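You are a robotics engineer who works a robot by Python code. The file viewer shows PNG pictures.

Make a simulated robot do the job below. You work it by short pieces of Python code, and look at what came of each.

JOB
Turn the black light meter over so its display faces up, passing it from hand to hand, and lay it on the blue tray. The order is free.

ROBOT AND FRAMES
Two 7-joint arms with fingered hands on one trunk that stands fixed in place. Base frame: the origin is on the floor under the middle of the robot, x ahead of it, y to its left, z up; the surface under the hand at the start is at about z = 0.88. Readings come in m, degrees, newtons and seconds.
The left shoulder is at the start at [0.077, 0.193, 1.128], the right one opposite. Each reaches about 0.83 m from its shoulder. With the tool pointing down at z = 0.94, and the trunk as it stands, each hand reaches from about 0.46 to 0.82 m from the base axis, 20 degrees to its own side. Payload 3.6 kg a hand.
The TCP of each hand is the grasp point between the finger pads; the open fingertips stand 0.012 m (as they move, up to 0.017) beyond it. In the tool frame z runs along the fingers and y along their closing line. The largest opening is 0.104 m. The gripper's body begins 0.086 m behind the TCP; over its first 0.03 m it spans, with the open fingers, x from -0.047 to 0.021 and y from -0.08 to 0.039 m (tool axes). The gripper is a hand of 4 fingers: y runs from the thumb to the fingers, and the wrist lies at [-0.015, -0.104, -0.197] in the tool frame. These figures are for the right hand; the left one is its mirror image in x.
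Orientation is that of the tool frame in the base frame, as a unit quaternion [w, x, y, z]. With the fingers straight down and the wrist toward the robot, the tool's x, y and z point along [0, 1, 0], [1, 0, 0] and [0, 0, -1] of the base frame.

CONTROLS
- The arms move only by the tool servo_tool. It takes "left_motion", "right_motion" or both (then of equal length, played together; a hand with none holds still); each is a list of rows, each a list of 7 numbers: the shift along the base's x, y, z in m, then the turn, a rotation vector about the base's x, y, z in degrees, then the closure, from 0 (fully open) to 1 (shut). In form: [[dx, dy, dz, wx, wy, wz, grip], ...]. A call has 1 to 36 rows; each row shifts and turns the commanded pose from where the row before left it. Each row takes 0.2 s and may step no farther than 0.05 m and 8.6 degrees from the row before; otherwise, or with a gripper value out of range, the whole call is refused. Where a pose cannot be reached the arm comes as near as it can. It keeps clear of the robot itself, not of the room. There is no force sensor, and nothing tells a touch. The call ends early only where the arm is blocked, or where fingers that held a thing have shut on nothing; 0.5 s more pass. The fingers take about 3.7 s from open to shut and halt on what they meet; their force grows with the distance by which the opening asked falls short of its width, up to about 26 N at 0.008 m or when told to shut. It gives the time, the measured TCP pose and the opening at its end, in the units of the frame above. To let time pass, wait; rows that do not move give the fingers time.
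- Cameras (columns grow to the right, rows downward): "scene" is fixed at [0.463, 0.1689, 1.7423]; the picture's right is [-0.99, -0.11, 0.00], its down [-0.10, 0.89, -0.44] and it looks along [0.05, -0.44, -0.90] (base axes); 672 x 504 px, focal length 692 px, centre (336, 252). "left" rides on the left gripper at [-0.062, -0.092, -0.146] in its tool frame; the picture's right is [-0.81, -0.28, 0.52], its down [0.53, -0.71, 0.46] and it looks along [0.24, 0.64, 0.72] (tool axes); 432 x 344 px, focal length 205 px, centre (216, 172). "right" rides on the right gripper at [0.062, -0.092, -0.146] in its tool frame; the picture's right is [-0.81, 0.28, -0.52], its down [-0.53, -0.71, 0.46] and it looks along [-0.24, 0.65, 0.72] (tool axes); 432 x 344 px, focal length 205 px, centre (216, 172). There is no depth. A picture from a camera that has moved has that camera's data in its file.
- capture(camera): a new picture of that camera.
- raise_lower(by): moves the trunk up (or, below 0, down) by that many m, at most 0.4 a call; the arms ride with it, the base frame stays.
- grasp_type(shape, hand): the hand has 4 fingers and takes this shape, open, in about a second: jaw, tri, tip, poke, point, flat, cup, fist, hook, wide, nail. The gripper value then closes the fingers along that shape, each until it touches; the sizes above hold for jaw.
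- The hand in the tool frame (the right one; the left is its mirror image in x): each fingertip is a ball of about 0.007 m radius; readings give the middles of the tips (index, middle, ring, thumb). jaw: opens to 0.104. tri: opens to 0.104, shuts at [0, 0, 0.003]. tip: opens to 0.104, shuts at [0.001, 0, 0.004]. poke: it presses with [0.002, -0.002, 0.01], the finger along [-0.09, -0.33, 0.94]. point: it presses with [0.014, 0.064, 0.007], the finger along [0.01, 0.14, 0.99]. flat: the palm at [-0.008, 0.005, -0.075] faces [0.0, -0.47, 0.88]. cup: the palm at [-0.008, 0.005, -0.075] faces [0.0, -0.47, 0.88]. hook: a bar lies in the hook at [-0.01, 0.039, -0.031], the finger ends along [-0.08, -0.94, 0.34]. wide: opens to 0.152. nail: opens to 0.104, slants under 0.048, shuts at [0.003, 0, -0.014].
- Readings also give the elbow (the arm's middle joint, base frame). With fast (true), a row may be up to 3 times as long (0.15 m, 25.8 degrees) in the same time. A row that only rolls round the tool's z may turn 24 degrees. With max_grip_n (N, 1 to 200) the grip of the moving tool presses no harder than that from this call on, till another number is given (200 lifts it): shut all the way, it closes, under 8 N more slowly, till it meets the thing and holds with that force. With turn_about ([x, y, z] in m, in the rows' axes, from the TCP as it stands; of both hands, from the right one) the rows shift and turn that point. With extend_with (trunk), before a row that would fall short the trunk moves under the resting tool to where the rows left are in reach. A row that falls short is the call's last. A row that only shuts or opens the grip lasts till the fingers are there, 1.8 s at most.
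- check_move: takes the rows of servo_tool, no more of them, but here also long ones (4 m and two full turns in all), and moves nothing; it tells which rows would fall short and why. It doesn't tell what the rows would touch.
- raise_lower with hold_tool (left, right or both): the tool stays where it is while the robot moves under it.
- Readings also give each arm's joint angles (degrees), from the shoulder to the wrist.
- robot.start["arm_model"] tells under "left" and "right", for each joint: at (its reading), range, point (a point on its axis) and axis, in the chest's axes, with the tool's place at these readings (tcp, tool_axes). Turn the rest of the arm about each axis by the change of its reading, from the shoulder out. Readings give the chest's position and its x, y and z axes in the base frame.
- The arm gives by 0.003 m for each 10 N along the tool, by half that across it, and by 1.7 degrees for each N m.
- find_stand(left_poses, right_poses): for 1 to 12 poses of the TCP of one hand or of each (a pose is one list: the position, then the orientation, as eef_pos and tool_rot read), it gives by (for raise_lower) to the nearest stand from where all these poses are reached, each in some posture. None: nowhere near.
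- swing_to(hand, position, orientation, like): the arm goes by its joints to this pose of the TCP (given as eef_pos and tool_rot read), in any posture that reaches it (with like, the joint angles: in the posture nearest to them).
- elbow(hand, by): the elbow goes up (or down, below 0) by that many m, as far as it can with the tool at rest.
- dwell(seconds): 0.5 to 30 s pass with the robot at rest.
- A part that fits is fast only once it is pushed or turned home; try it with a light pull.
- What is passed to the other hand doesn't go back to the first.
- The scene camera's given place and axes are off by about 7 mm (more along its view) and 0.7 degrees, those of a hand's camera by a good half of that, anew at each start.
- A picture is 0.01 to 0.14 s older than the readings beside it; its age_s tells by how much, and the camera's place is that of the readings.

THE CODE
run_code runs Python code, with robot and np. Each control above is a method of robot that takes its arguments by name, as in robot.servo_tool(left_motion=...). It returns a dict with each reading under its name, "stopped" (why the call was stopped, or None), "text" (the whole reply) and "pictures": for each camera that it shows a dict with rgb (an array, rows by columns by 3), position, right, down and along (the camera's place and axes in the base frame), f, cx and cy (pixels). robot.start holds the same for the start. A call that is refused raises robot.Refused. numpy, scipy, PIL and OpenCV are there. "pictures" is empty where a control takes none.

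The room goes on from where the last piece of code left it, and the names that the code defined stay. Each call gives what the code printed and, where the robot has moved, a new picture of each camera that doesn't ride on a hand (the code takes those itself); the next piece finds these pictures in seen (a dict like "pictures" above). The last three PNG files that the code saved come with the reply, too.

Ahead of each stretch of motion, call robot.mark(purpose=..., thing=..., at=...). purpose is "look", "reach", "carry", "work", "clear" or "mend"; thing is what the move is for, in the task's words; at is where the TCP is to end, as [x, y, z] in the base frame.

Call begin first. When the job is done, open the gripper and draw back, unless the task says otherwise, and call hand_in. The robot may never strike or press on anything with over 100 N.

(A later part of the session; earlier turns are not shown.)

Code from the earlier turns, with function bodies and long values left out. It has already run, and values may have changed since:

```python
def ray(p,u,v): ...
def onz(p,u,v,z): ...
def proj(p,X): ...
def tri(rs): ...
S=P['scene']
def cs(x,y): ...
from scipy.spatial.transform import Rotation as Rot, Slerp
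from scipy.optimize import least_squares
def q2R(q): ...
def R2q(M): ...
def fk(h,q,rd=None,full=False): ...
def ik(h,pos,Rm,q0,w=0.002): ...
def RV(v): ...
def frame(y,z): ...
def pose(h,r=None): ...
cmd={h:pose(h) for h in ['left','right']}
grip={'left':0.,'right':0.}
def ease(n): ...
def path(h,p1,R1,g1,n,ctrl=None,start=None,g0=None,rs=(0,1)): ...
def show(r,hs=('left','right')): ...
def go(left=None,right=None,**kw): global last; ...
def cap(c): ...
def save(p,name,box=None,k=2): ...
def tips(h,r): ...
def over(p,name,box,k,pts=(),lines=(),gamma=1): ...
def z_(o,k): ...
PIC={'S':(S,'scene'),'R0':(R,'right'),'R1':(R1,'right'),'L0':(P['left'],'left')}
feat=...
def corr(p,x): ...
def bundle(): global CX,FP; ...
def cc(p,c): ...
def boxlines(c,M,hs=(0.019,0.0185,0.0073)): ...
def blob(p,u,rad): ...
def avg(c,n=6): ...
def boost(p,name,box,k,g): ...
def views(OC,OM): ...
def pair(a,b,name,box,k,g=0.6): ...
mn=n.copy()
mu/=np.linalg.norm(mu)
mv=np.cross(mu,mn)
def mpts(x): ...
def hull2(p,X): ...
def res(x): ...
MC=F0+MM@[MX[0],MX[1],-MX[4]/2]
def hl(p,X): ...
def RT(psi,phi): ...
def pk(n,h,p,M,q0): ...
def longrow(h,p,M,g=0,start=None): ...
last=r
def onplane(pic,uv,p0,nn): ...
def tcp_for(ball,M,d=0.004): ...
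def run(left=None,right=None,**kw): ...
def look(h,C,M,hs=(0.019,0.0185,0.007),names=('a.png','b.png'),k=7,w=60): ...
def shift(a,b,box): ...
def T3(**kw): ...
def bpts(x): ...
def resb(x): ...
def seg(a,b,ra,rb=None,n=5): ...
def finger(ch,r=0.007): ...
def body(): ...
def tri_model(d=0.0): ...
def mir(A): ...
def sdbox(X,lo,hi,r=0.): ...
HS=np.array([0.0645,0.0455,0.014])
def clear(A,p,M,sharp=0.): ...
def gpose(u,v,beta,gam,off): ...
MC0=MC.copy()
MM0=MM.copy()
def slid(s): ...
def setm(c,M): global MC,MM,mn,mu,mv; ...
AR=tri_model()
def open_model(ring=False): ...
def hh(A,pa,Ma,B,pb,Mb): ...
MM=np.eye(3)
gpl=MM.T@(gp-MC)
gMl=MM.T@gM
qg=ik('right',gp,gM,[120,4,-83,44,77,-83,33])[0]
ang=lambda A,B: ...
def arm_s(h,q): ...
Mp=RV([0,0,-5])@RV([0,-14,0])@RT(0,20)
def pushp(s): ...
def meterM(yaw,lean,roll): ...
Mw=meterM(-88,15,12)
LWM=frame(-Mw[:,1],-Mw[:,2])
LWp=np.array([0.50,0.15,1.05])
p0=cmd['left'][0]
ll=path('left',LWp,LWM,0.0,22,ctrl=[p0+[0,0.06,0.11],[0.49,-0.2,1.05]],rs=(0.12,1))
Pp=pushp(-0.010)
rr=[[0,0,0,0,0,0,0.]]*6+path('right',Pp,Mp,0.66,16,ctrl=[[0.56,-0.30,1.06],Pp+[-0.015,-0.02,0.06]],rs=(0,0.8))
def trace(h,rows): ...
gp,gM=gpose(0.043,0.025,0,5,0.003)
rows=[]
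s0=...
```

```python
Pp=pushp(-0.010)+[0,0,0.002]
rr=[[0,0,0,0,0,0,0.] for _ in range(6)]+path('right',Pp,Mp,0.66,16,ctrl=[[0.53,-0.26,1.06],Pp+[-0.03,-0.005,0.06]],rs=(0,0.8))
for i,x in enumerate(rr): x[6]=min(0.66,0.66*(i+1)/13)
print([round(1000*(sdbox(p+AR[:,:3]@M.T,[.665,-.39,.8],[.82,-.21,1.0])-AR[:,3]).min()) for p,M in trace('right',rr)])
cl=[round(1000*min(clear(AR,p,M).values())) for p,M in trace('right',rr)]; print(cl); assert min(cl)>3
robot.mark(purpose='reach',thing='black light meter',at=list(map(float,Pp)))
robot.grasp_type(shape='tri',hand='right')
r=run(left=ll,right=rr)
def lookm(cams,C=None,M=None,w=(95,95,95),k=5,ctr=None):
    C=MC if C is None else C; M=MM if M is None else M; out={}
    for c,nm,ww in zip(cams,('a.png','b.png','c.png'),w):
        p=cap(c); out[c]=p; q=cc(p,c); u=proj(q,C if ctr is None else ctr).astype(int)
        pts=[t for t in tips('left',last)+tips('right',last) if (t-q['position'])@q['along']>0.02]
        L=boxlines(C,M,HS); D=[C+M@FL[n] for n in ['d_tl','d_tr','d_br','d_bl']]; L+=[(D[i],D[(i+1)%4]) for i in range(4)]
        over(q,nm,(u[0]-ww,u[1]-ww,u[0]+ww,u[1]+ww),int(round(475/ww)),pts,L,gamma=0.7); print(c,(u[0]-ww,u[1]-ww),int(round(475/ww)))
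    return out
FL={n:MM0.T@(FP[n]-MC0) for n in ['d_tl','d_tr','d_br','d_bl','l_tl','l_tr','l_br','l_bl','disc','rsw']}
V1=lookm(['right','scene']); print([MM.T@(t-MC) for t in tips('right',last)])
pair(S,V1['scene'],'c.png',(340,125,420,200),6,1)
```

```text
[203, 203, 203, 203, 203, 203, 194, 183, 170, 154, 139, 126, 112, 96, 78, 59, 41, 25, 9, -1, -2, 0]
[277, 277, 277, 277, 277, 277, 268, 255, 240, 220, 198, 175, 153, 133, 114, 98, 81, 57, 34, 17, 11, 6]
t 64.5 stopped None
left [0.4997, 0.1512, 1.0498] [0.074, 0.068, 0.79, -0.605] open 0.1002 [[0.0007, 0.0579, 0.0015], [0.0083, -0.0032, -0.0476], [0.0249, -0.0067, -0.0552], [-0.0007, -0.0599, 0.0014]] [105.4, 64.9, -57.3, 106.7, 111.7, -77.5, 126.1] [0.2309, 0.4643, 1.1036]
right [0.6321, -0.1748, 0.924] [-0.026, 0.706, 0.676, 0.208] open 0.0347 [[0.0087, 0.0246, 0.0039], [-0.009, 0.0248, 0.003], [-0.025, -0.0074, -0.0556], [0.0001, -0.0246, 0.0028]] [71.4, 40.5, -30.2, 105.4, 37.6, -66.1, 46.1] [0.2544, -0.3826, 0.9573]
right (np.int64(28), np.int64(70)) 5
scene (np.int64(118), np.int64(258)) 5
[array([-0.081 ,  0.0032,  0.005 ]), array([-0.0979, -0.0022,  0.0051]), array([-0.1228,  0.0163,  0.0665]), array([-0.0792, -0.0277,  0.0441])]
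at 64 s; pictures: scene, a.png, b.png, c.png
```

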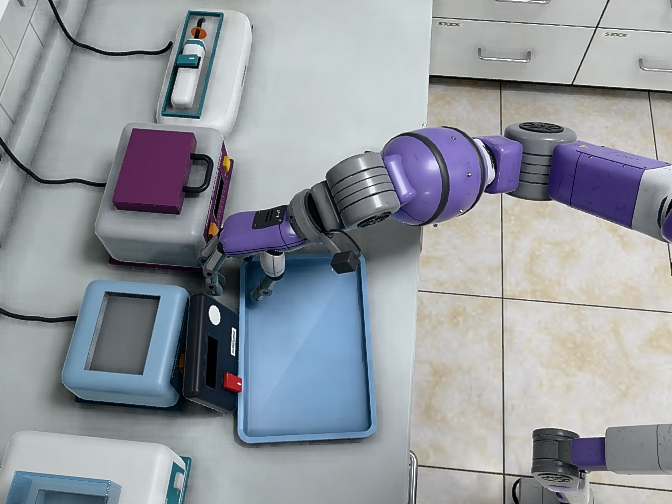

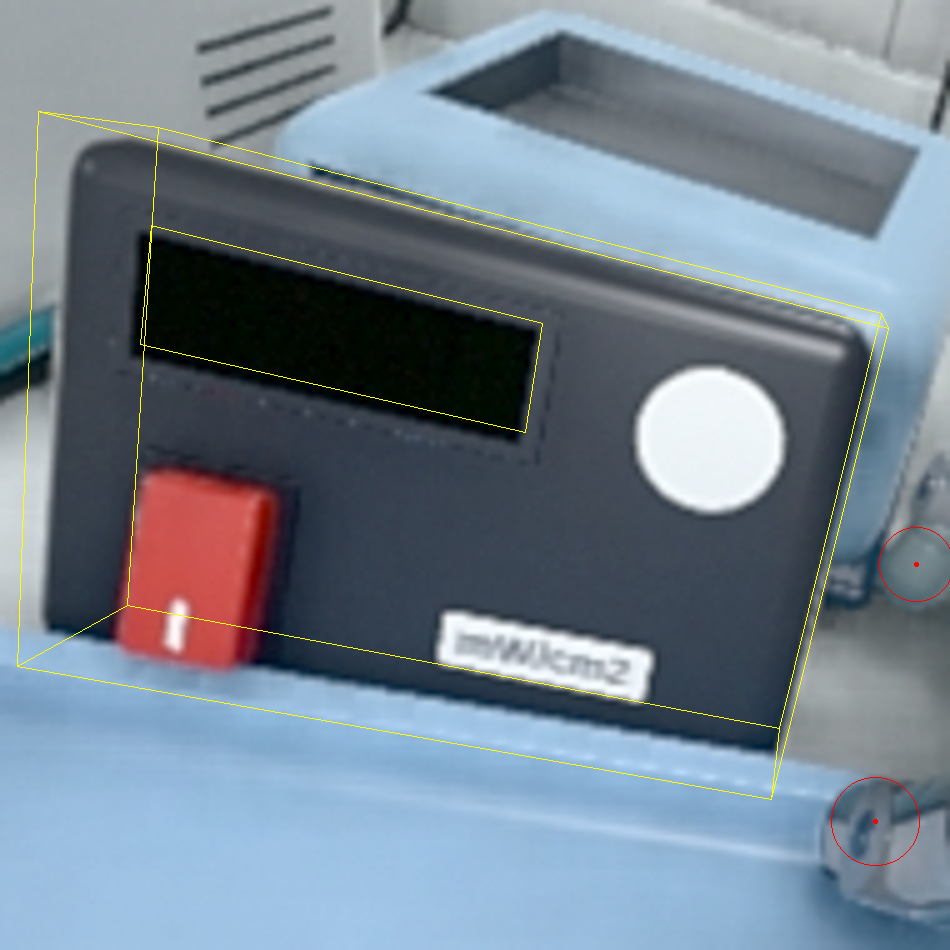

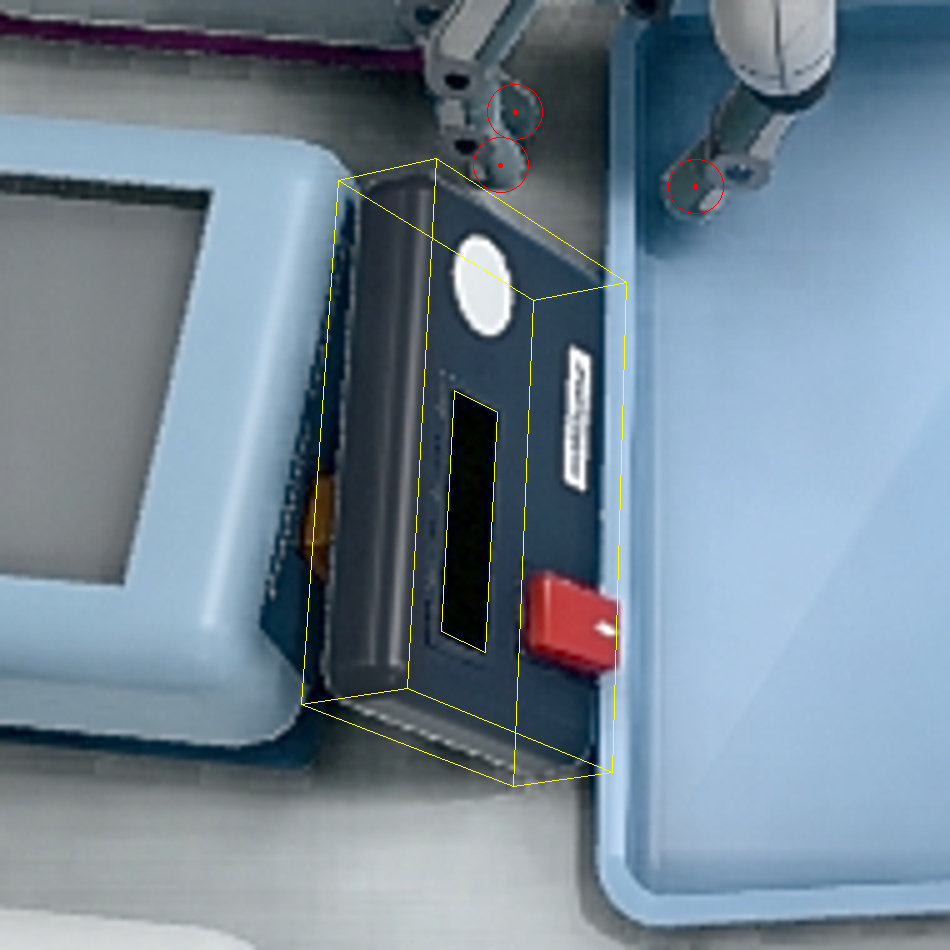

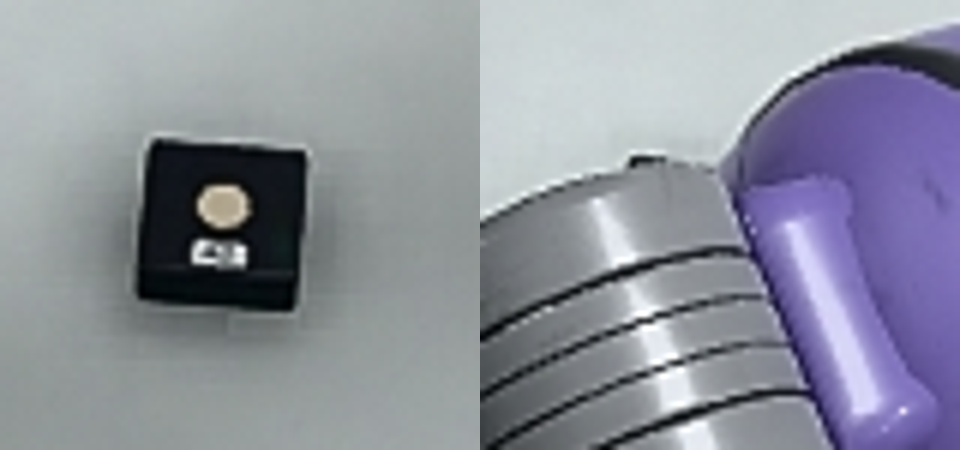

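```python
def mv_(du,dv,dn,g): return [*map(float,MM0@[du,dv,dn]),0,0,0,g]
robot.mark(purpose='work',thing='black light meter',at=list(map(float,pushp(0.043))))
r=run(right=[mv_(.004,-.001,-.0025,.66),mv_(.005,0,-.001,.66)]+[mv_(.005,0,-.0003,.66)]*5)
V2=lookm(['right','scene','left'],*slid(0.024)); print([MM.T@(t-MC) for t in tips('right',last)])
```

```text
t 66.3 stopped None
left [0.4996, 0.1507, 1.0497] [0.075, 0.069, 0.791, -0.604] open 0.1001 [[0.0007, 0.0579, 0.0015], [0.0083, -0.0032, -0.0476], [0.0249, -0.0067, -0.0552], [-0.0007, -0.0599, 0.0014]] [105.4, 64.9, -57.3, 106.7, 111.7, -77.5, 126.1] [0.2311, 0.465, 1.0997]
right [0.6325, -0.1417, 0.9221] [-0.026, 0.707, 0.676, 0.208] open 0.0339 [[0.0087, 0.0246, 0.0039], [-0.009, 0.0248, 0.003], [-0.025, -0.0074, -0.0556], [0.0001, -0.0258, 0.0034]] [72.4, 36.2, -32.5, 106.2, 32.7, -68.7, 49.2] [0.2684, -0.3641, 0.9486]
right (np.int64(38), np.int64(73)) 5
scene (np.int64(115), np.int64(277)) 5
left (np.int64(228), np.int64(83)) 5
[array([-0.0482,  0.0032, -0.    ]), array([-0.0651, -0.0022,  0.0001]), array([-0.0899,  0.0163,  0.0615]), array([-0.046 , -0.0289,  0.0397])]
at 66 s; pictures: scene, a.png, b.png, c.png
```

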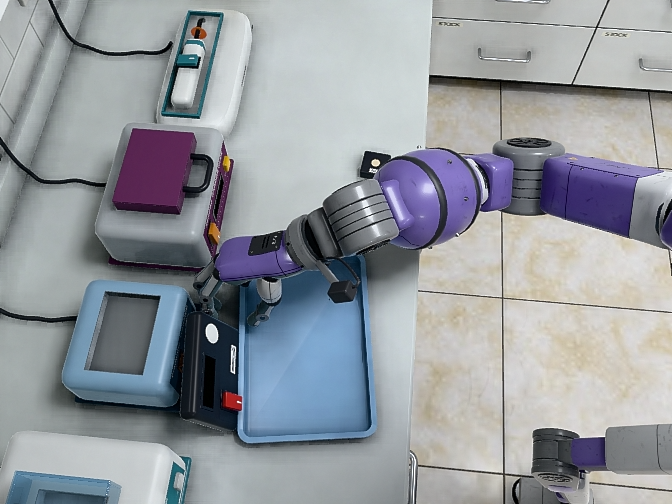

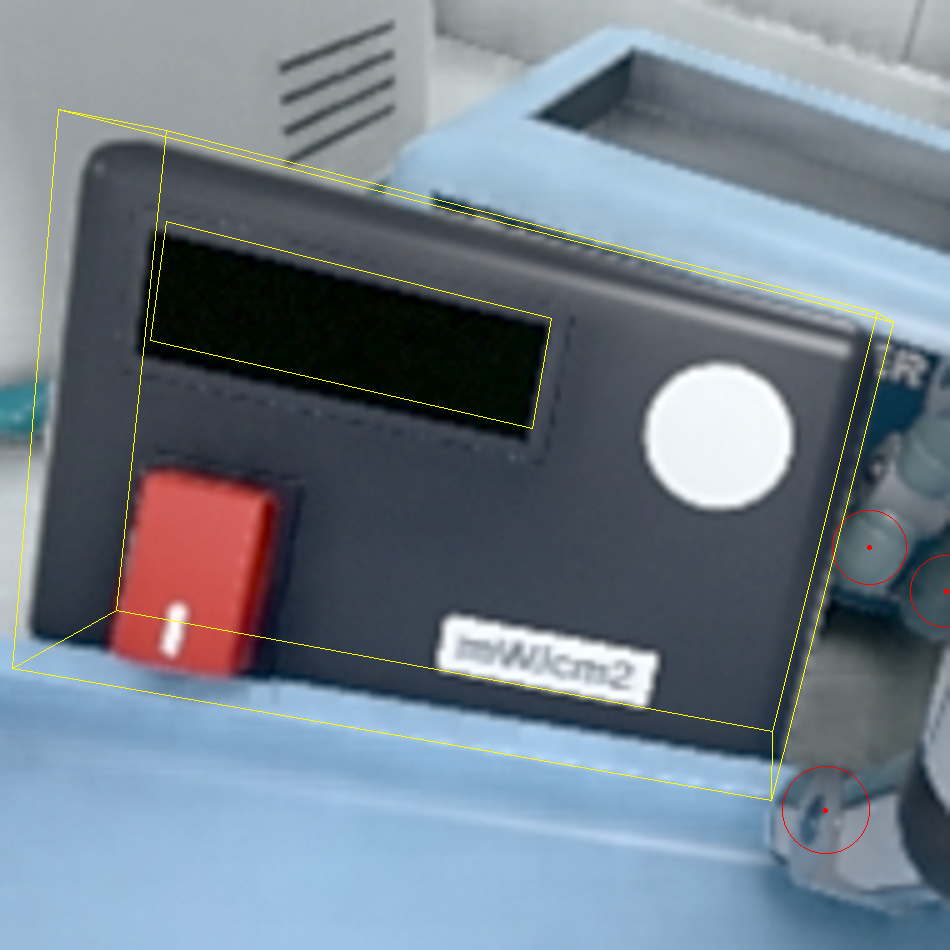

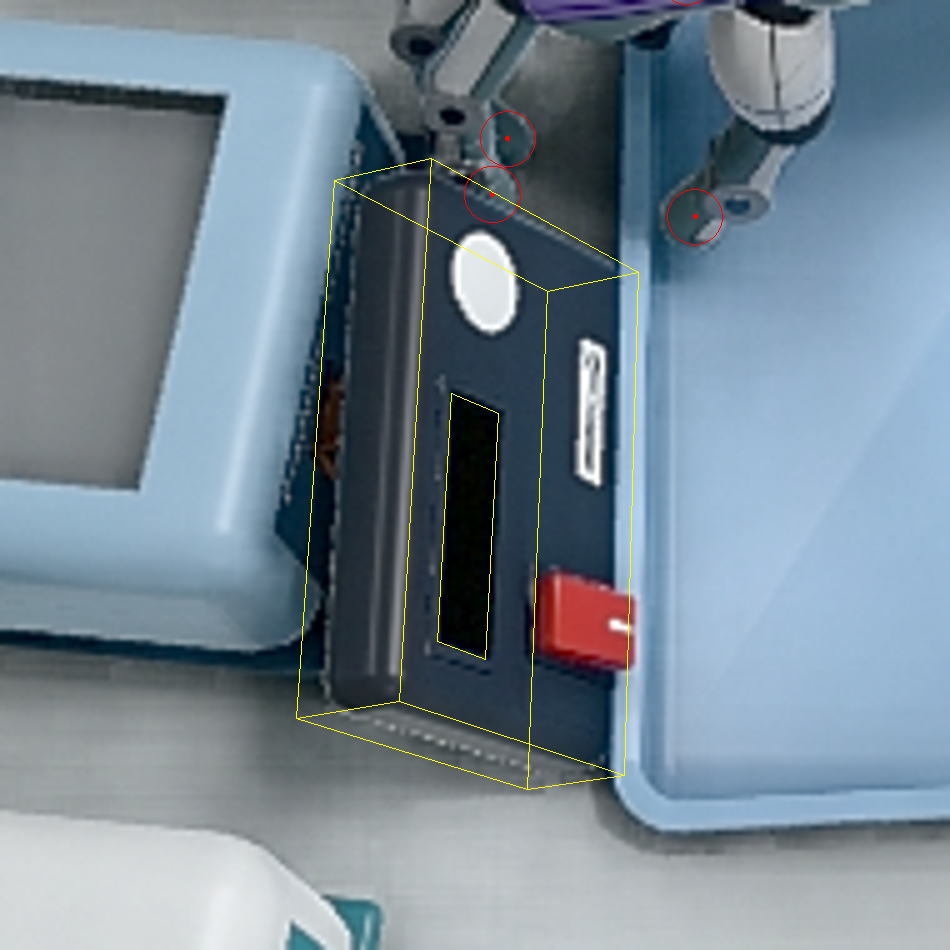

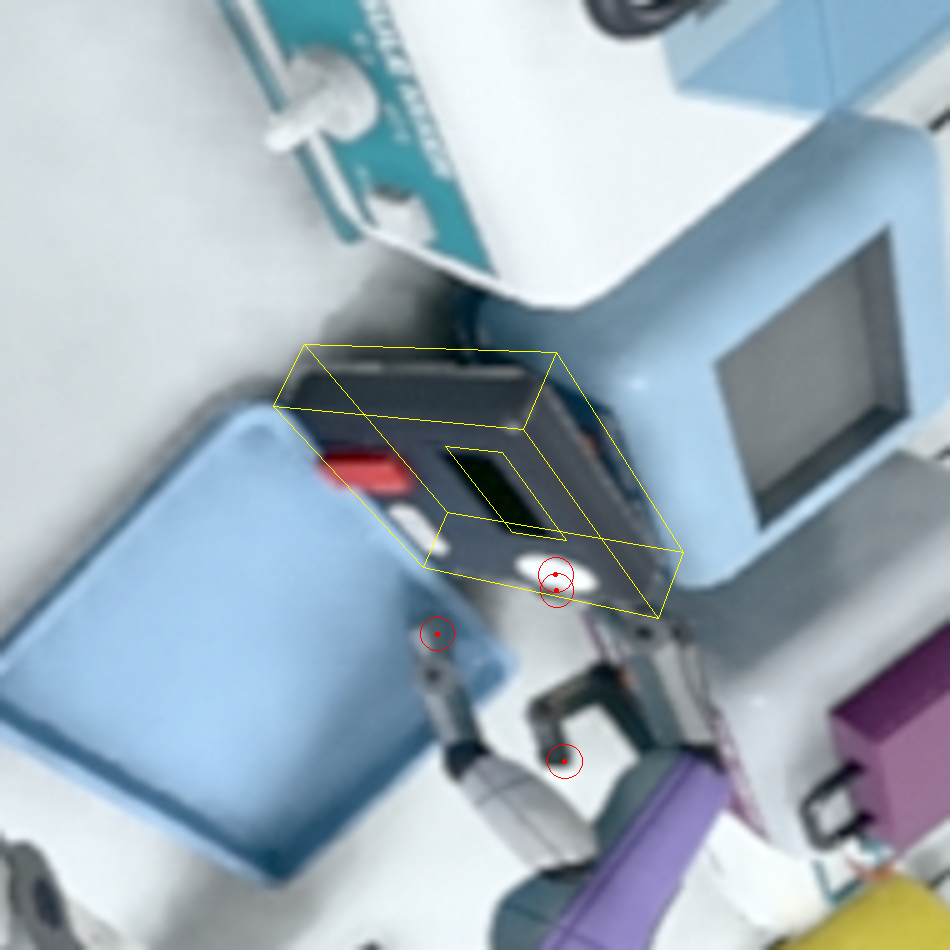

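```python
r=run(right=[mv_(.00475,0,-.0003,.66)]*4)
V3=lookm(['right','scene','left'],*slid(0.043)); print([MM.T@(t-MC) for t in tips('right',last)])
```

```text
t 67.3 stopped None
left [0.4997, 0.1508, 1.0497] [0.074, 0.07, 0.791, -0.604] open 0.1001 [[0.0007, 0.0579, 0.0015], [0.0083, -0.0032, -0.0476], [0.0249, -0.0067, -0.0552], [-0.0007, -0.0599, 0.0014]] [105.4, 64.9, -57.3, 106.7, 111.7, -77.5, 126.1] [0.2311, 0.465, 1.0997]
right [0.6321, -0.1237, 0.9214] [-0.026, 0.707, 0.676, 0.208] open 0.0355 [[0.0082, 0.0249, 0.0036], [-0.009, 0.0248, 0.003], [-0.025, -0.0074, -0.0556], [0.0001, -0.0258, 0.0034]] [72.9, 33.8, -33.7, 106.6, 30.2, -70.3, 50.7] [0.2746, -0.3536, 0.946]
right (np.int64(38), np.int64(73)) 5
scene (np.int64(114), np.int64(293)) 5
left (np.int64(224), np.int64(77)) 5
[array([-0.031 ,  0.0035, -0.0021]), array([-0.0472, -0.0021, -0.0019]), array([-0.072 ,  0.0164,  0.0595]), array([-0.0281, -0.0288,  0.0377])]
at 67 s; pictures: scene, a.png, b.png, c.png
```

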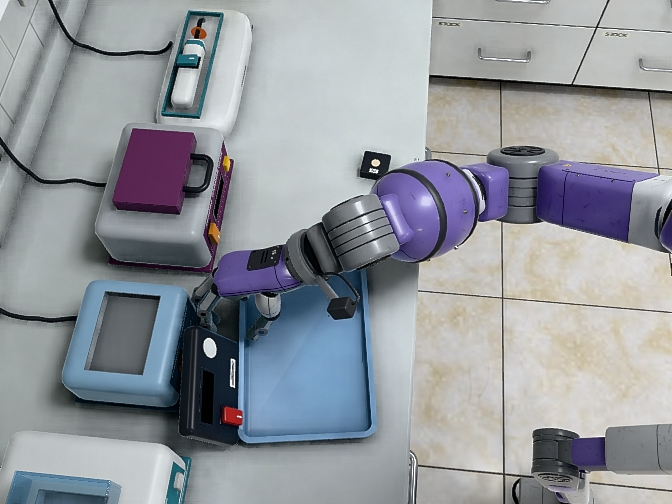

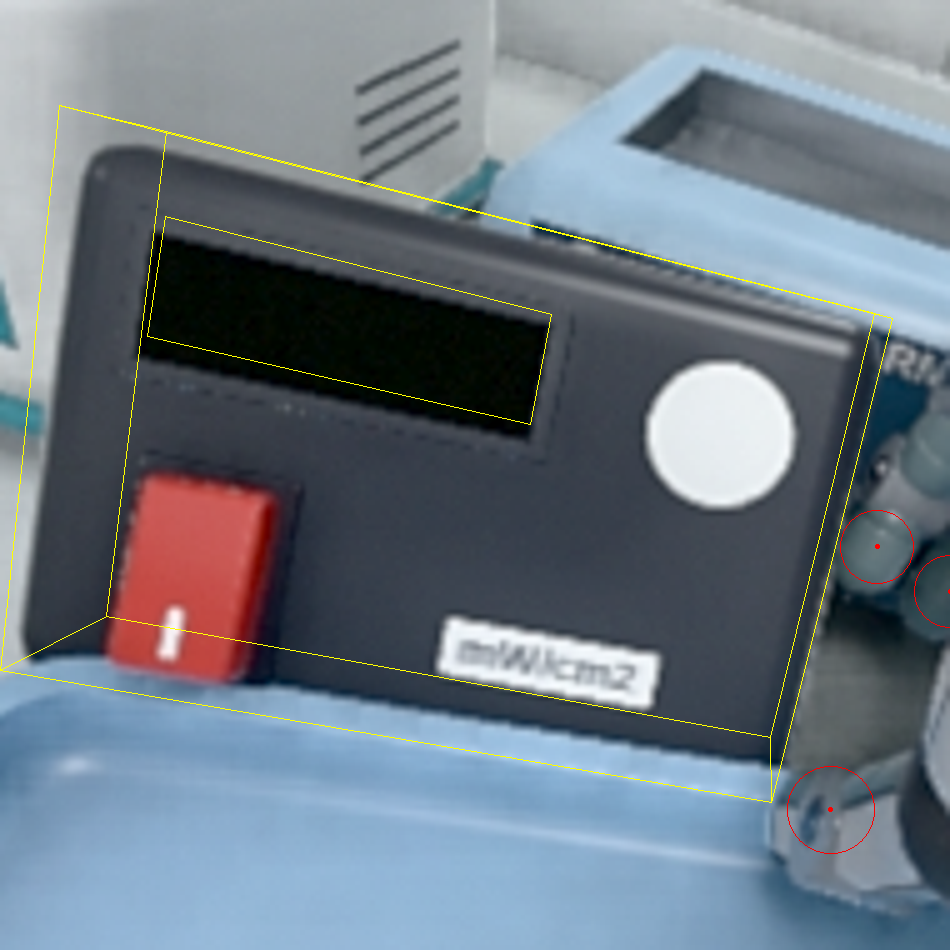

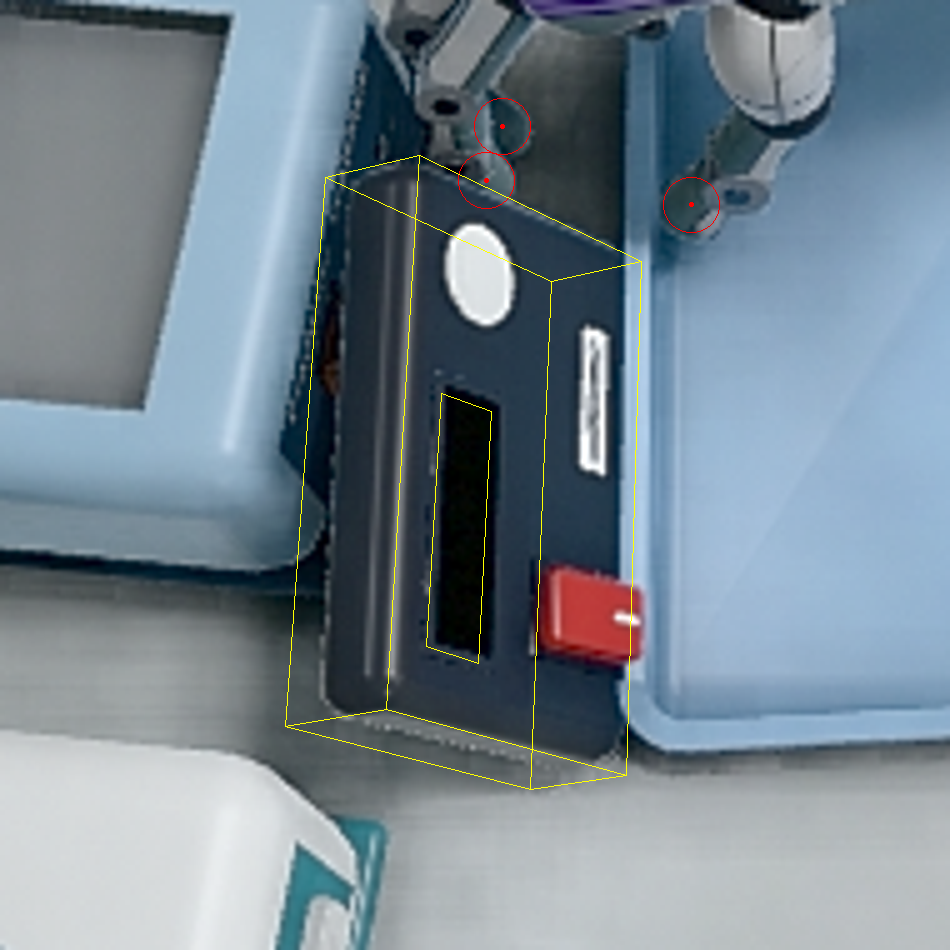

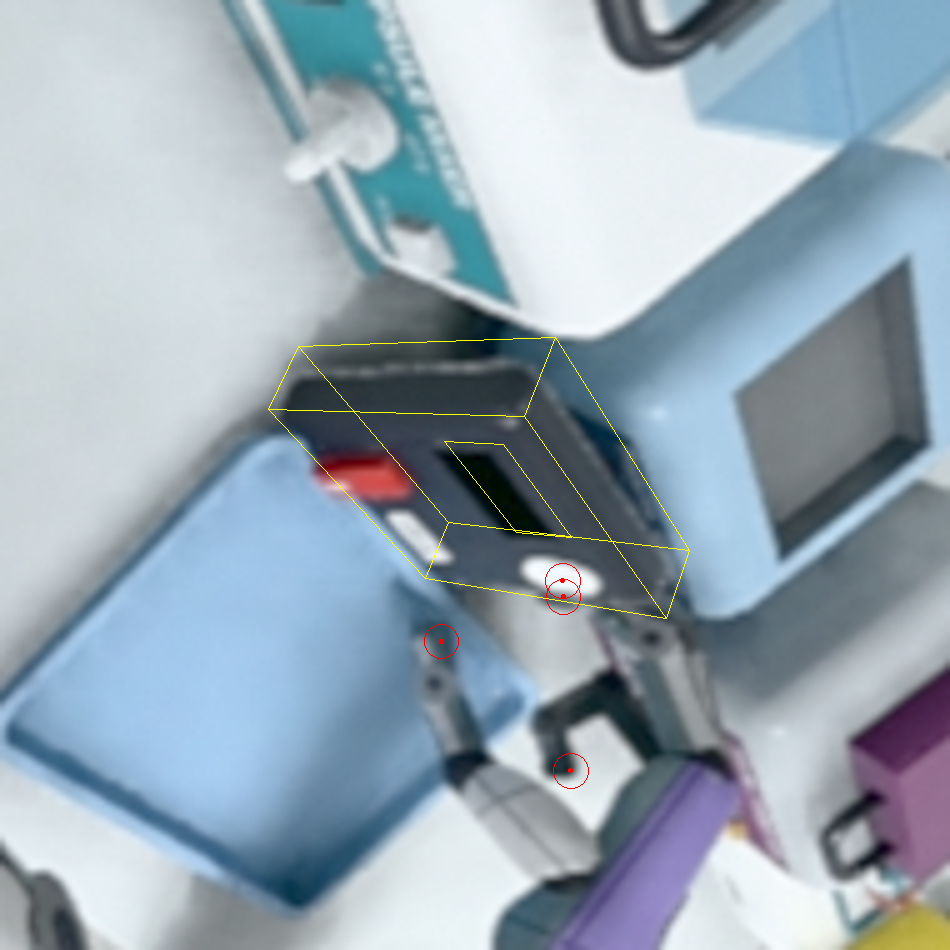

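```python
def fitm(obs,C0,M0):
    def f(x):
        M=RV(x[3:])@M0; C=C0+x[:3]
        return np.concatenate([(proj(q,C+M@FL[n])-u)*wt for q,wt,d in obs for n,u in d.items()])
    s=least_squares(f,np.zeros(6),x_scale=[.005]*3+[1]*3); print('fit',s.x,'rms',np.sqrt(np.mean(s.fun**2)).round(2))
    return C0+s.x[:3],RV(s.x[3:])@M0
zr=z_((38,73),5); zs=z_((114,293),5); zl=z_((224,77),5)
# add the close picture before the push to the camera fit
PIC['R10']=(V1['right'],'right'); z1=z_((28,70),5)
for n_,u in dict(d_tl=(141,231),d_tr=(538,326),d_br=(519,442),d_bl=(131,352),disc=(711,440),l_tl=(442,610),l_tr=(656,650),l_br=(646,702),l_bl=(436,661),rsw=(177,625),win1=(878,241),win2=(921,151),win3=(427,94),win4=(562,31)).items(): feat[n_]['R10']=z1(*u)
import io,contextlib
with contextlib.redirect_stdout(io.StringIO()) as o_: bundle()
print(o_.getvalue()[:230]); print(np.mean([MM0.T@(FP[n_]-MC0)-FL[n_] for n_ in FL],0))
FL={n_:MM0.T@(FP[n_]-MC0) for n_ in FL}
obs=[(cc(V3['right'],'right'),1,dict(d_tl=zr(158,233),d_tr=zr(549,324),d_br=zr(528,441),d_bl=zr(140,357),disc=zr(721,435),l_tl=zr(445,616),l_tr=zr(661,655),l_br=zr(651,709),l_bl=zr(436,670),rsw=zr(171,633))),
(cc(V3['scene'],'scene'),1.5,dict(d_tl=zs(437,643),d_tr=zs(446,387),d_br=zs(498,405),d_bl=zs(488,660),disc=zs(480,275),l_tl=zs(581,468),l_tr=zs(582,324),l_br=zs(608,333),l_bl=zs(606,476),rsw=zs(626,617))),
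(cc(V3['left'],'left'),.7,dict(d_tl=zl(492,454),d_tr=zl(563,537),d_br=zl(506,531),d_bl=zl(436,449),disc=zl(561,578),rsw=zl(336,487)))]
MC1,MM1=fitm(obs,*slid(0.043)); print(MC1,MM1,np.degrees(np.arcsin(MM1[2,2])))
setm(MC1,MM1)
for gam in [3,6]:
  for beta in [0,6]:
    for u in [0.041,0.044,0.047]:
      for v in [0.022,0.026]:
        p,M=gpose(u,v,beta,gam,0.005); print(gam,beta,u,v,{k:round(x*1000) for k,x in clear(AR,p,M).items()})
```

```text
[[-0.0008  0.0007  0.009   0.3785 -0.2917  0.9848]
 [ 0.0022 -0.      0.0018 -0.6374  0.1321 -0.0028]
 [-0.0027 -0.0002  0.0051 -0.1895  0.5352 -0.0435]] rms 0.5932240039245104
start [ 0.6742 -0.3544  0.9357] [0.0011 0.0009 0.0012
[0.0004 0.0001 0.0007]
fit [-0.0022 -0.0016 -0.0002 -0.5687  1.4852  0.998 ] rms 0.56
[ 0.645  -0.0452  0.9234] [[-0.1448  0.4707 -0.8703]
 [ 0.9894  0.0745 -0.1244]
 [-0.0063  0.8791  0.4765]] 28.45914512595099
3 0 0.041 0.022 {'bath': -2, 'white': 9, 'wbtn': 38, 'osw': 29, 'meter': 3, 'rsw': 16, 'tray': 48}
3 0 0.041 0.026 {'bath': 2, 'white': 8, 'wbtn': 39, 'osw': 31, 'meter': 3, 'rsw': 20, 'tray': 52}
3 0 0.044 0.022 {'bath': -2, 'white': 6, 'wbtn': 36, 'osw': 31, 'meter': 3, 'rsw': 16, 'tray': 48}
3 0 0.044 0.026 {'bath': 2, 'white': 5, 'wbtn': 36, 'osw': 34, 'meter': 3, 'rsw': 20, 'tray': 52}
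3 0 0.047 0.022 {'bath': -2, 'white': 3, 'wbtn': 33, 'osw': 34, 'meter': 3, 'rsw': 16, 'tray': 48}
3 0 0.047 0.026 {'bath': 2, 'white': 3, 'wbtn': 34, 'osw': 36, 'meter': 3, 'rsw': 20, 'tray': 52}
3 6 0.041 0.022 {'bath': 1, 'white': 2, 'wbtn': 37, 'osw': 34, 'meter': 3, 'rsw': 16, 'tray': 48}
3 6 0.041 0.026 {'bath': 4, 'white': 4, 'wbtn': 38, 'osw': 37, 'meter': 3, 'rsw': 20, 'tray': 52}
3 6 0.044 0.022 {'bath': 1, 'white': 0, 'wbtn': 34, 'osw': 37, 'meter': 3, 'rsw': 16, 'tray': 48}
3 6 0.044 0.026 {'bath': 5, 'white': 2, 'wbtn': 35, 'osw': 39, 'meter': 3, 'rsw': 20, 'tray': 52}
3 6 0.047 0.022 {'bath': 1, 'white': -2, 'wbtn': 31, 'osw': 39, 'meter': 3, 'rsw': 16, 'tray': 48}
3 6 0.047 0.026 {'bath': 5, 'white': -1, 'wbtn': 32, 'osw': 41, 'meter': 3, 'rsw': 20, 'tray': 52}
6 0 0.041 0.022 {'bath': -1, 'white': 9, 'wbtn': 38, 'osw': 29, 'meter': 3, 'rsw': 14, 'tray': 46}
6 0 0.041 0.026 {'bath': 3, 'white': 9, 'wbtn': 39, 'osw': 31, 'meter': 3, 'rsw': 18, 'tray': 50}
6 0 0.044 0.022 {'bath': -1, 'white': 6, 'wbtn': 35, 'osw': 31, 'meter': 3, 'rsw': 14, 'tray': 46}
6 0 0.044 0.026 {'bath': 3, 'white': 6, 'wbtn': 36, 'osw': 34, 'meter': 3, 'rsw': 18, 'tray': 50}
6 0 0.047 0.022 {'bath': -1, 'white': 3, 'wbtn': 33, 'osw': 34, 'meter': 3, 'rsw': 14, 'tray': 46}
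6 0 0.047 0.026 {'bath': 3, 'white': 3, 'wbtn': 33, 'osw': 36, 'meter': 3, 'rsw': 18, 'tray': 50}
6 6 0.041 0.022 {'bath': 2, 'white': 3, 'wbtn': 37, 'osw': 34, 'meter': 3, 'rsw': 14, 'tray': 46}
6 6 0.041 0.026 {'bath': 4, 'white': 5, 'wbtn': 37, 'osw': 37, 'meter': 3, 'rsw': 18, 'tray': 50}
6 6 0.044 0.022 {'bath': 2, 'white': 2, 'wbtn': 34, 'osw': 37, 'meter': 3, 'rsw': 14, 'tray': 46}
6 6 0.044 0.026 {'bath': 5, 'white': 2, 'wbtn': 35, 'osw': 39, 'meter': 3, 'rsw': 18, 'tray': 50}
6 6 0.047 0.022 {'bath': 2, 'white': -1, 'wbtn': 31, 'osw': 39, 'meter': 3, 'rsw': 14, 'tray': 46}
6 6 0.047 0.026 {'bath': 5, 'white': -1, 'wbtn': 32, 'osw': 41, 'meter': 3, 'rsw': 18, 'tray': 50}
at 67 s; pictures: none, as the robot has not moved
```

```python
from scipy.interpolate import PchipInterpolator
def spline(h,keys):
    # keys: (row index, pos, rot, grip)
    p0,M0=cmd[h]; K=[(0,p0,M0,grip[h])]+keys; t=[k[0] for k in K]
    Y=np.array([np.r_[k[1],Rot.from_matrix(k[2]@M0.T).as_rotvec(),k[3]] for k in K])
    f=PchipInterpolator([-1]+t+[t[-1]+1],np.vstack([Y[0],Y,Y[-1]])); Z=f(np.arange(t[-1]+1)); rows=[]
    for a,b in zip(Z[:-1],Z[1:]):
        w=np.degrees((Rot.from_rotvec(b[3:6])*Rot.from_rotvec(a[3:6]).inv()).as_rotvec())
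        rows.append([*map(float,b[:3]-a[:3]),*map(float,w),float(np.clip(b[6],0,1))])
    return rows
gp,gM=gpose(0.042,0.027,3,7,0.0035); AR2=tri_model(0.0015)
p0,M0=cmd['right']; sl=Slerp([0,1],Rot.from_matrix([M0,gM])); sm=lambda t:sl(t).as_matrix()
pre=gp+mv*0.033
keys=[(2,p0-mu*0.006+[-0.003,0,0.012],M0,.66),(5,p0-mu*0.004+[0.008,0,0.055],sm(.15),.64),(9,np.array([0.66,-0.06,0.992]),sm(.65),.62),(13,pre+[-0.001,-0.003,0.008],gM,.62),(15,pre,gM,.62)]
rr=spline('right',keys)
for p,M in trace('right',rr): print(p,{k:round(x*1000) for k,x in clear(AR2,p,M).items()})
print(robot.check_move(right_motion=rr+[[*map(float,gp-pre),0,0,0,.62],[0,0,0.03,0,0,0,.62]])['text'])
pk('pre','right',pre,gM,qg); pk('g','right',gp,gM,qg)
```

```text
[ 0.6318 -0.1254  0.9232] {'bath': 8, 'white': 145, 'wbtn': 166, 'osw': 35, 'meter': 2, 'rsw': 87, 'tray': 7}
[ 0.6307 -0.1283  0.9313] {'bath': 9, 'white': 148, 'wbtn': 169, 'osw': 38, 'meter': 5, 'rsw': 91, 'tray': 15}
[ 0.6326 -0.1281  0.9446] {'bath': 9, 'white': 147, 'wbtn': 168, 'osw': 38, 'meter': 5, 'rsw': 92, 'tray': 28}
[ 0.6368 -0.1274  0.9619] {'bath': 6, 'white': 146, 'wbtn': 167, 'osw': 39, 'meter': 4, 'rsw': 94, 'tray': 47}
[ 0.6414 -0.1264  0.9743] {'bath': 11, 'white': 144, 'wbtn': 166, 'osw': 42, 'meter': 6, 'rsw': 97, 'tray': 60}
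[ 0.6461 -0.1182  0.981 ] {'bath': 12, 'white': 134, 'wbtn': 158, 'osw': 38, 'meter': 7, 'rsw': 94, 'tray': 68}
[ 0.6515 -0.1003  0.9866] {'bath': 12, 'white': 114, 'wbtn': 141, 'osw': 31, 'meter': 10, 'rsw': 83, 'tray': 76}
[ 0.6564 -0.0788  0.9905] {'bath': 13, 'white': 91, 'wbtn': 120, 'osw': 29, 'meter': 15, 'rsw': 72, 'tray': 83}
[ 0.66  -0.06   0.992] {'bath': 12, 'white': 71, 'wbtn': 102, 'osw': 29, 'meter': 18, 'rsw': 65, 'tray': 87}
[ 0.6623 -0.0427  0.9913] {'bath': 10, 'white': 52, 'wbtn': 85, 'osw': 28, 'meter': 18, 'rsw': 60, 'tray': 89}
[ 0.6643 -0.0245  0.9897] {'bath': 7, 'white': 33, 'wbtn': 68, 'osw': 34, 'meter': 17, 'rsw': 58, 'tray': 91}
[ 0.6658 -0.0096  0.9873] {'bath': 5, 'white': 18, 'wbtn': 54, 'osw': 43, 'meter': 16, 'rsw': 58, 'tray': 91}
[ 0.6668 -0.0021  0.9847] {'bath': 8, 'white': 9, 'wbtn': 47, 'osw': 49, 'meter': 15, 'rsw': 57, 'tray': 90}
[0.6675 0.0001 0.98  ] {'bath': 8, 'white': 5, 'wbtn': 45, 'osw': 49, 'meter': 13, 'rsw': 53, 'tray': 86}
[0.6678 0.0009 0.9767] {'bath': 7, 'white': 3, 'wbtn': 44, 'osw': 49, 'meter': 10, 'rsw': 51, 'tray': 83}
every row is in reach
right fingertips at the last pose, as now bent (base frame): [[0.672, 0.009, 0.966], [0.675, -0.007, 0.968], [0.668, -0.021, 1.034], [0.626, -0.006, 0.986]]
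pre [126.  -8. -78.  22.  73. -85.  19.] 0.002 15 [ 0.38 -0.12  1.16]
g [123.   1. -83.  41.  76. -84.  30.] 0.0 24 [ 0.39 -0.17  1.14]
at 67 s; pictures: scene
```

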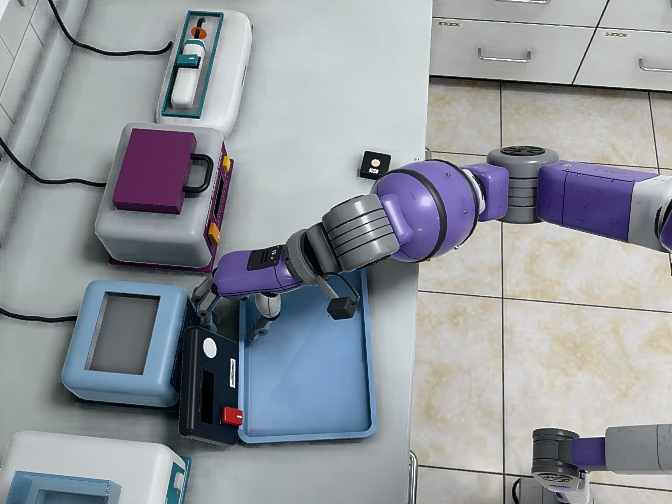

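```python
pre=gp+mv*0.028
keys=[(2,p0-mu*0.007+[-0.003,0,0.012],M0,.66),(5,p0-mu*0.007+[0.005,0,0.057],sm(.12),.64),(9,np.array([0.658,-0.06,0.995]),sm(.6),.62),(13,pre+[0,-0.003,0.014],sm(.96),.62),(15,pre,gM,.62)]
rr=spline('right',keys)
print([round(1000*min(clear(AR2,p,M).values())) for p,M in trace('right',rr)])
robot.mark(purpose='reach',thing='black light meter',at=list(map(float,gp)))
r=run(right=rr)
V4=lookm(['right','scene','left'],ctr=MC+mu*0.035+mv*0.025,w=(80,68,68)); print([MM.T@(t-MC) for t in tips('right',last)],cmd['right'][0],ang(pose('right')[1],gM))
print({k:round(x*1000) for k,x in clear(AR2,*pose('right')).items()})
```

```text
[2, 6, 6, 7, 10, 10, 12, 17, 16, 14, 10, 7, 8, 5, 4]
t 70.8 stopped None
left [0.4996, 0.1508, 1.0499] [0.075, 0.069, 0.791, -0.604] open 0.1001 [[0.0007, 0.0579, 0.0015], [0.0083, -0.0032, -0.0476], [0.0249, -0.0067, -0.0552], [-0.0007, -0.0599, 0.0014]] [105.3, 64.9, -57.3, 106.7, 111.7, -77.4, 126.1] [0.2311, 0.465, 1.0997]
right [0.6632, 0.0003, 0.9745] [-0.101, 0.635, 0.75, -0.157] open 0.0396 [[0.0083, 0.0272, 0.0043], [-0.0094, 0.0267, 0.004], [-0.025, -0.0074, -0.0556], [0.0001, -0.0269, 0.0028]] [120.1, -6.6, -57.1, 28.7, 51.8, -90.7, 19.7] [0.387, -0.1336, 1.1392]
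right (np.int64(120), np.int64(143)) 6
scene (np.int64(128), np.int64(344)) 7
left (np.int64(256), np.int64(95)) 7
[array([ 0.0505,  0.0556, -0.0246]), array([ 0.0328,  0.0567, -0.0242]), array([0.0198, 0.1123, 0.017 ]), array([0.0417, 0.0508, 0.0292])] [0.6655 0.0006 0.9723] 0.3955557207259114
{'bath': 6, 'white': 4, 'wbtn': 42, 'osw': 48, 'meter': 7, 'rsw': 47, 'tray': 79}
at 71 s; pictures: scene, a.png, b.png, c.png
```

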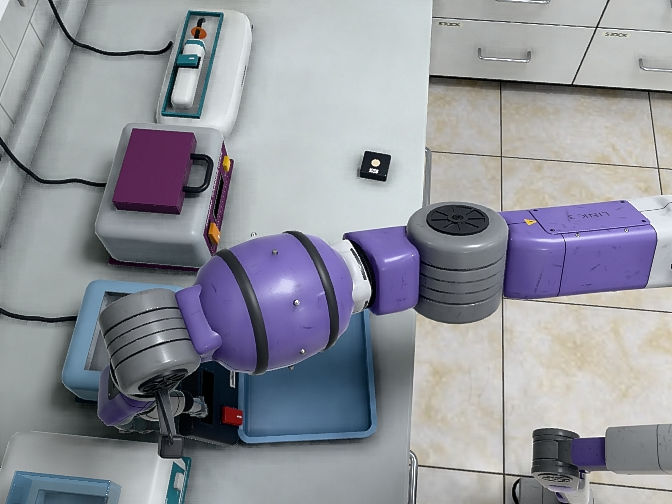

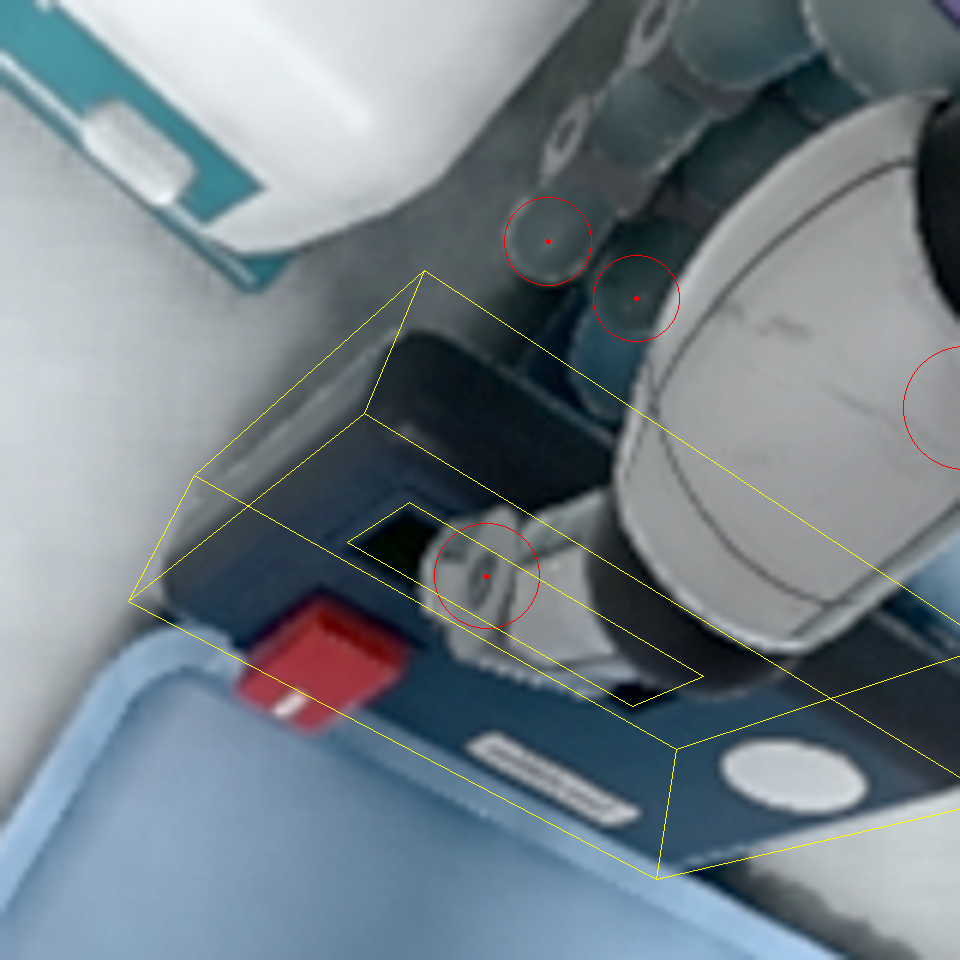

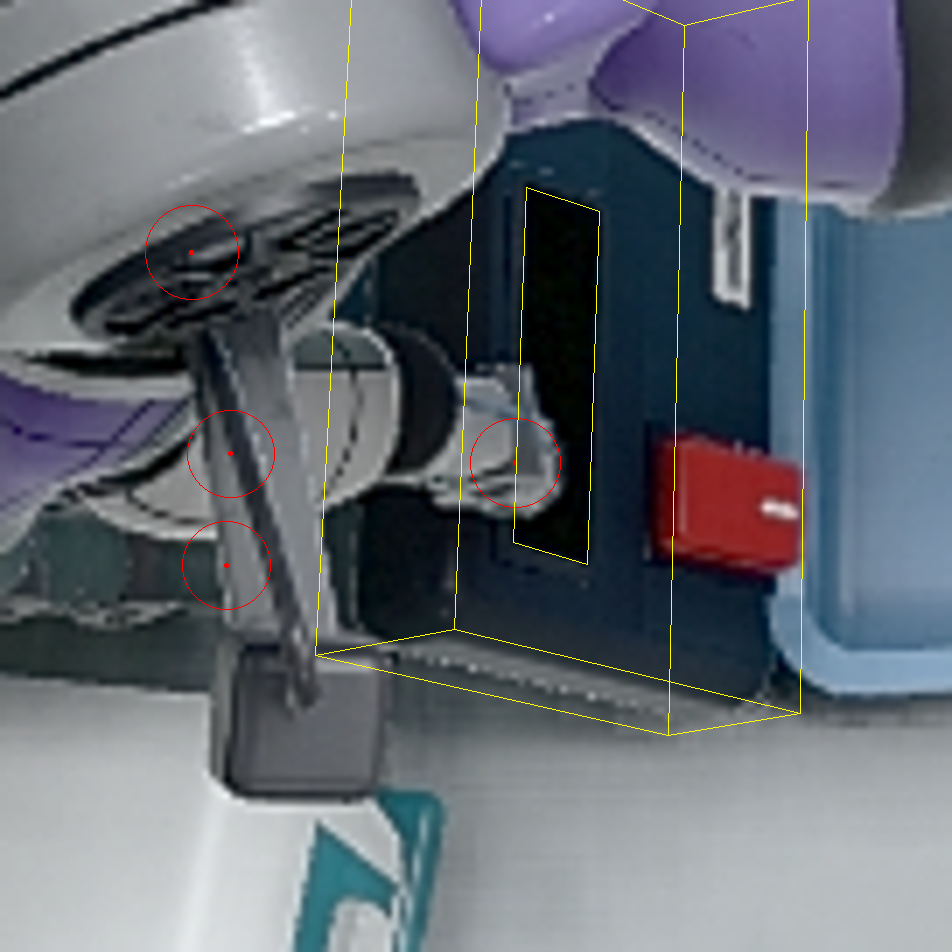

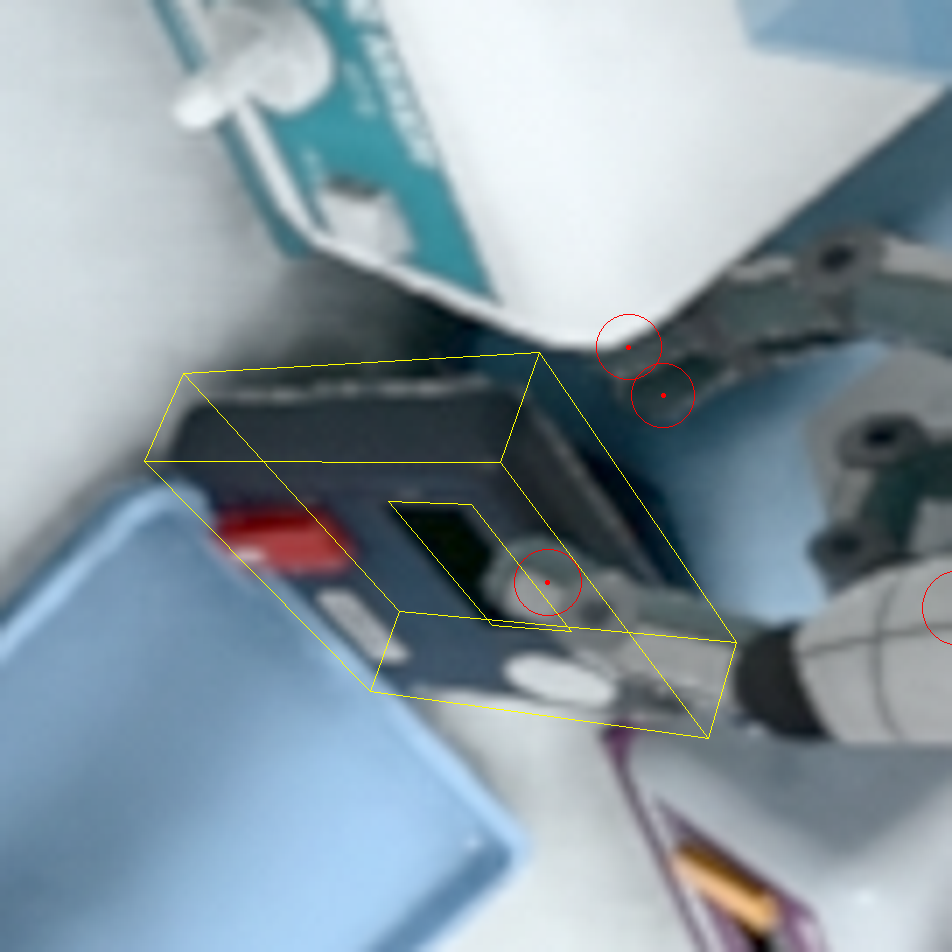

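```python
def mv_(du,dv,dn,g): return [*map(float,MM@[du,dv,dn]),0,0,0,g]
r=run(right=[mv_(0,-.005,-.001,.62),mv_(0,-.009,-.0005,.62),mv_(0,-.009,0,.62),mv_(0,-.005,0,.62),mv_(0,-.002,0,.62)])
V5=lookm(['right','scene','left'],ctr=MC+mu*0.035+mv*0.025,w=(80,68,68)); print([MM.T@(t-MC) for t in tips('right',last)],cmd['right'][0],ang(pose('right')[1],gM))
print({k:round(x*1000) for k,x in clear(AR2,*pose('right')).items()})
```

```text
t 71.9 stopped None
left [0.4995, 0.1507, 1.0498] [0.075, 0.069, 0.791, -0.604] open 0.1001 [[0.0007, 0.0579, 0.0015], [0.0083, -0.0032, -0.0476], [0.0249, -0.0067, -0.0552], [-0.0007, -0.0599, 0.0014]] [105.2, 64.9, -57.4, 106.7, 111.6, -77.3, 126.0] [0.2272, 0.4648, 1.1034]
right [0.6501, -0.0018, 0.9477] [-0.098, 0.635, 0.75, -0.157] open 0.0396 [[0.0083, 0.0272, 0.0043], [-0.0094, 0.0267, 0.004], [-0.0249, -0.0068, -0.0563], [0.0001, -0.0269, 0.0028]] [114.9, -0.5, -61.0, 42.7, 54.0, -91.7, 26.5] [0.3885, -0.1667, 1.1092]
right (np.int64(137), np.int64(134)) 6
scene (np.int64(128), np.int64(344)) 7
left (np.int64(256), np.int64(95)) 7
[array([ 0.0505,  0.0258, -0.0257]), array([ 0.0328,  0.027 , -0.0253]), array([0.0202, 0.0832, 0.0157]), array([0.0417, 0.0208, 0.0281])] [ 0.6527 -0.0015  0.9452] 0.4869279379165562
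{'bath': 4, 'white': 6, 'wbtn': 36, 'osw': 36, 'meter': 3, 'rsw': 17, 'tray': 49}
at 72 s; pictures: scene, a.png, b.png, c.png
```

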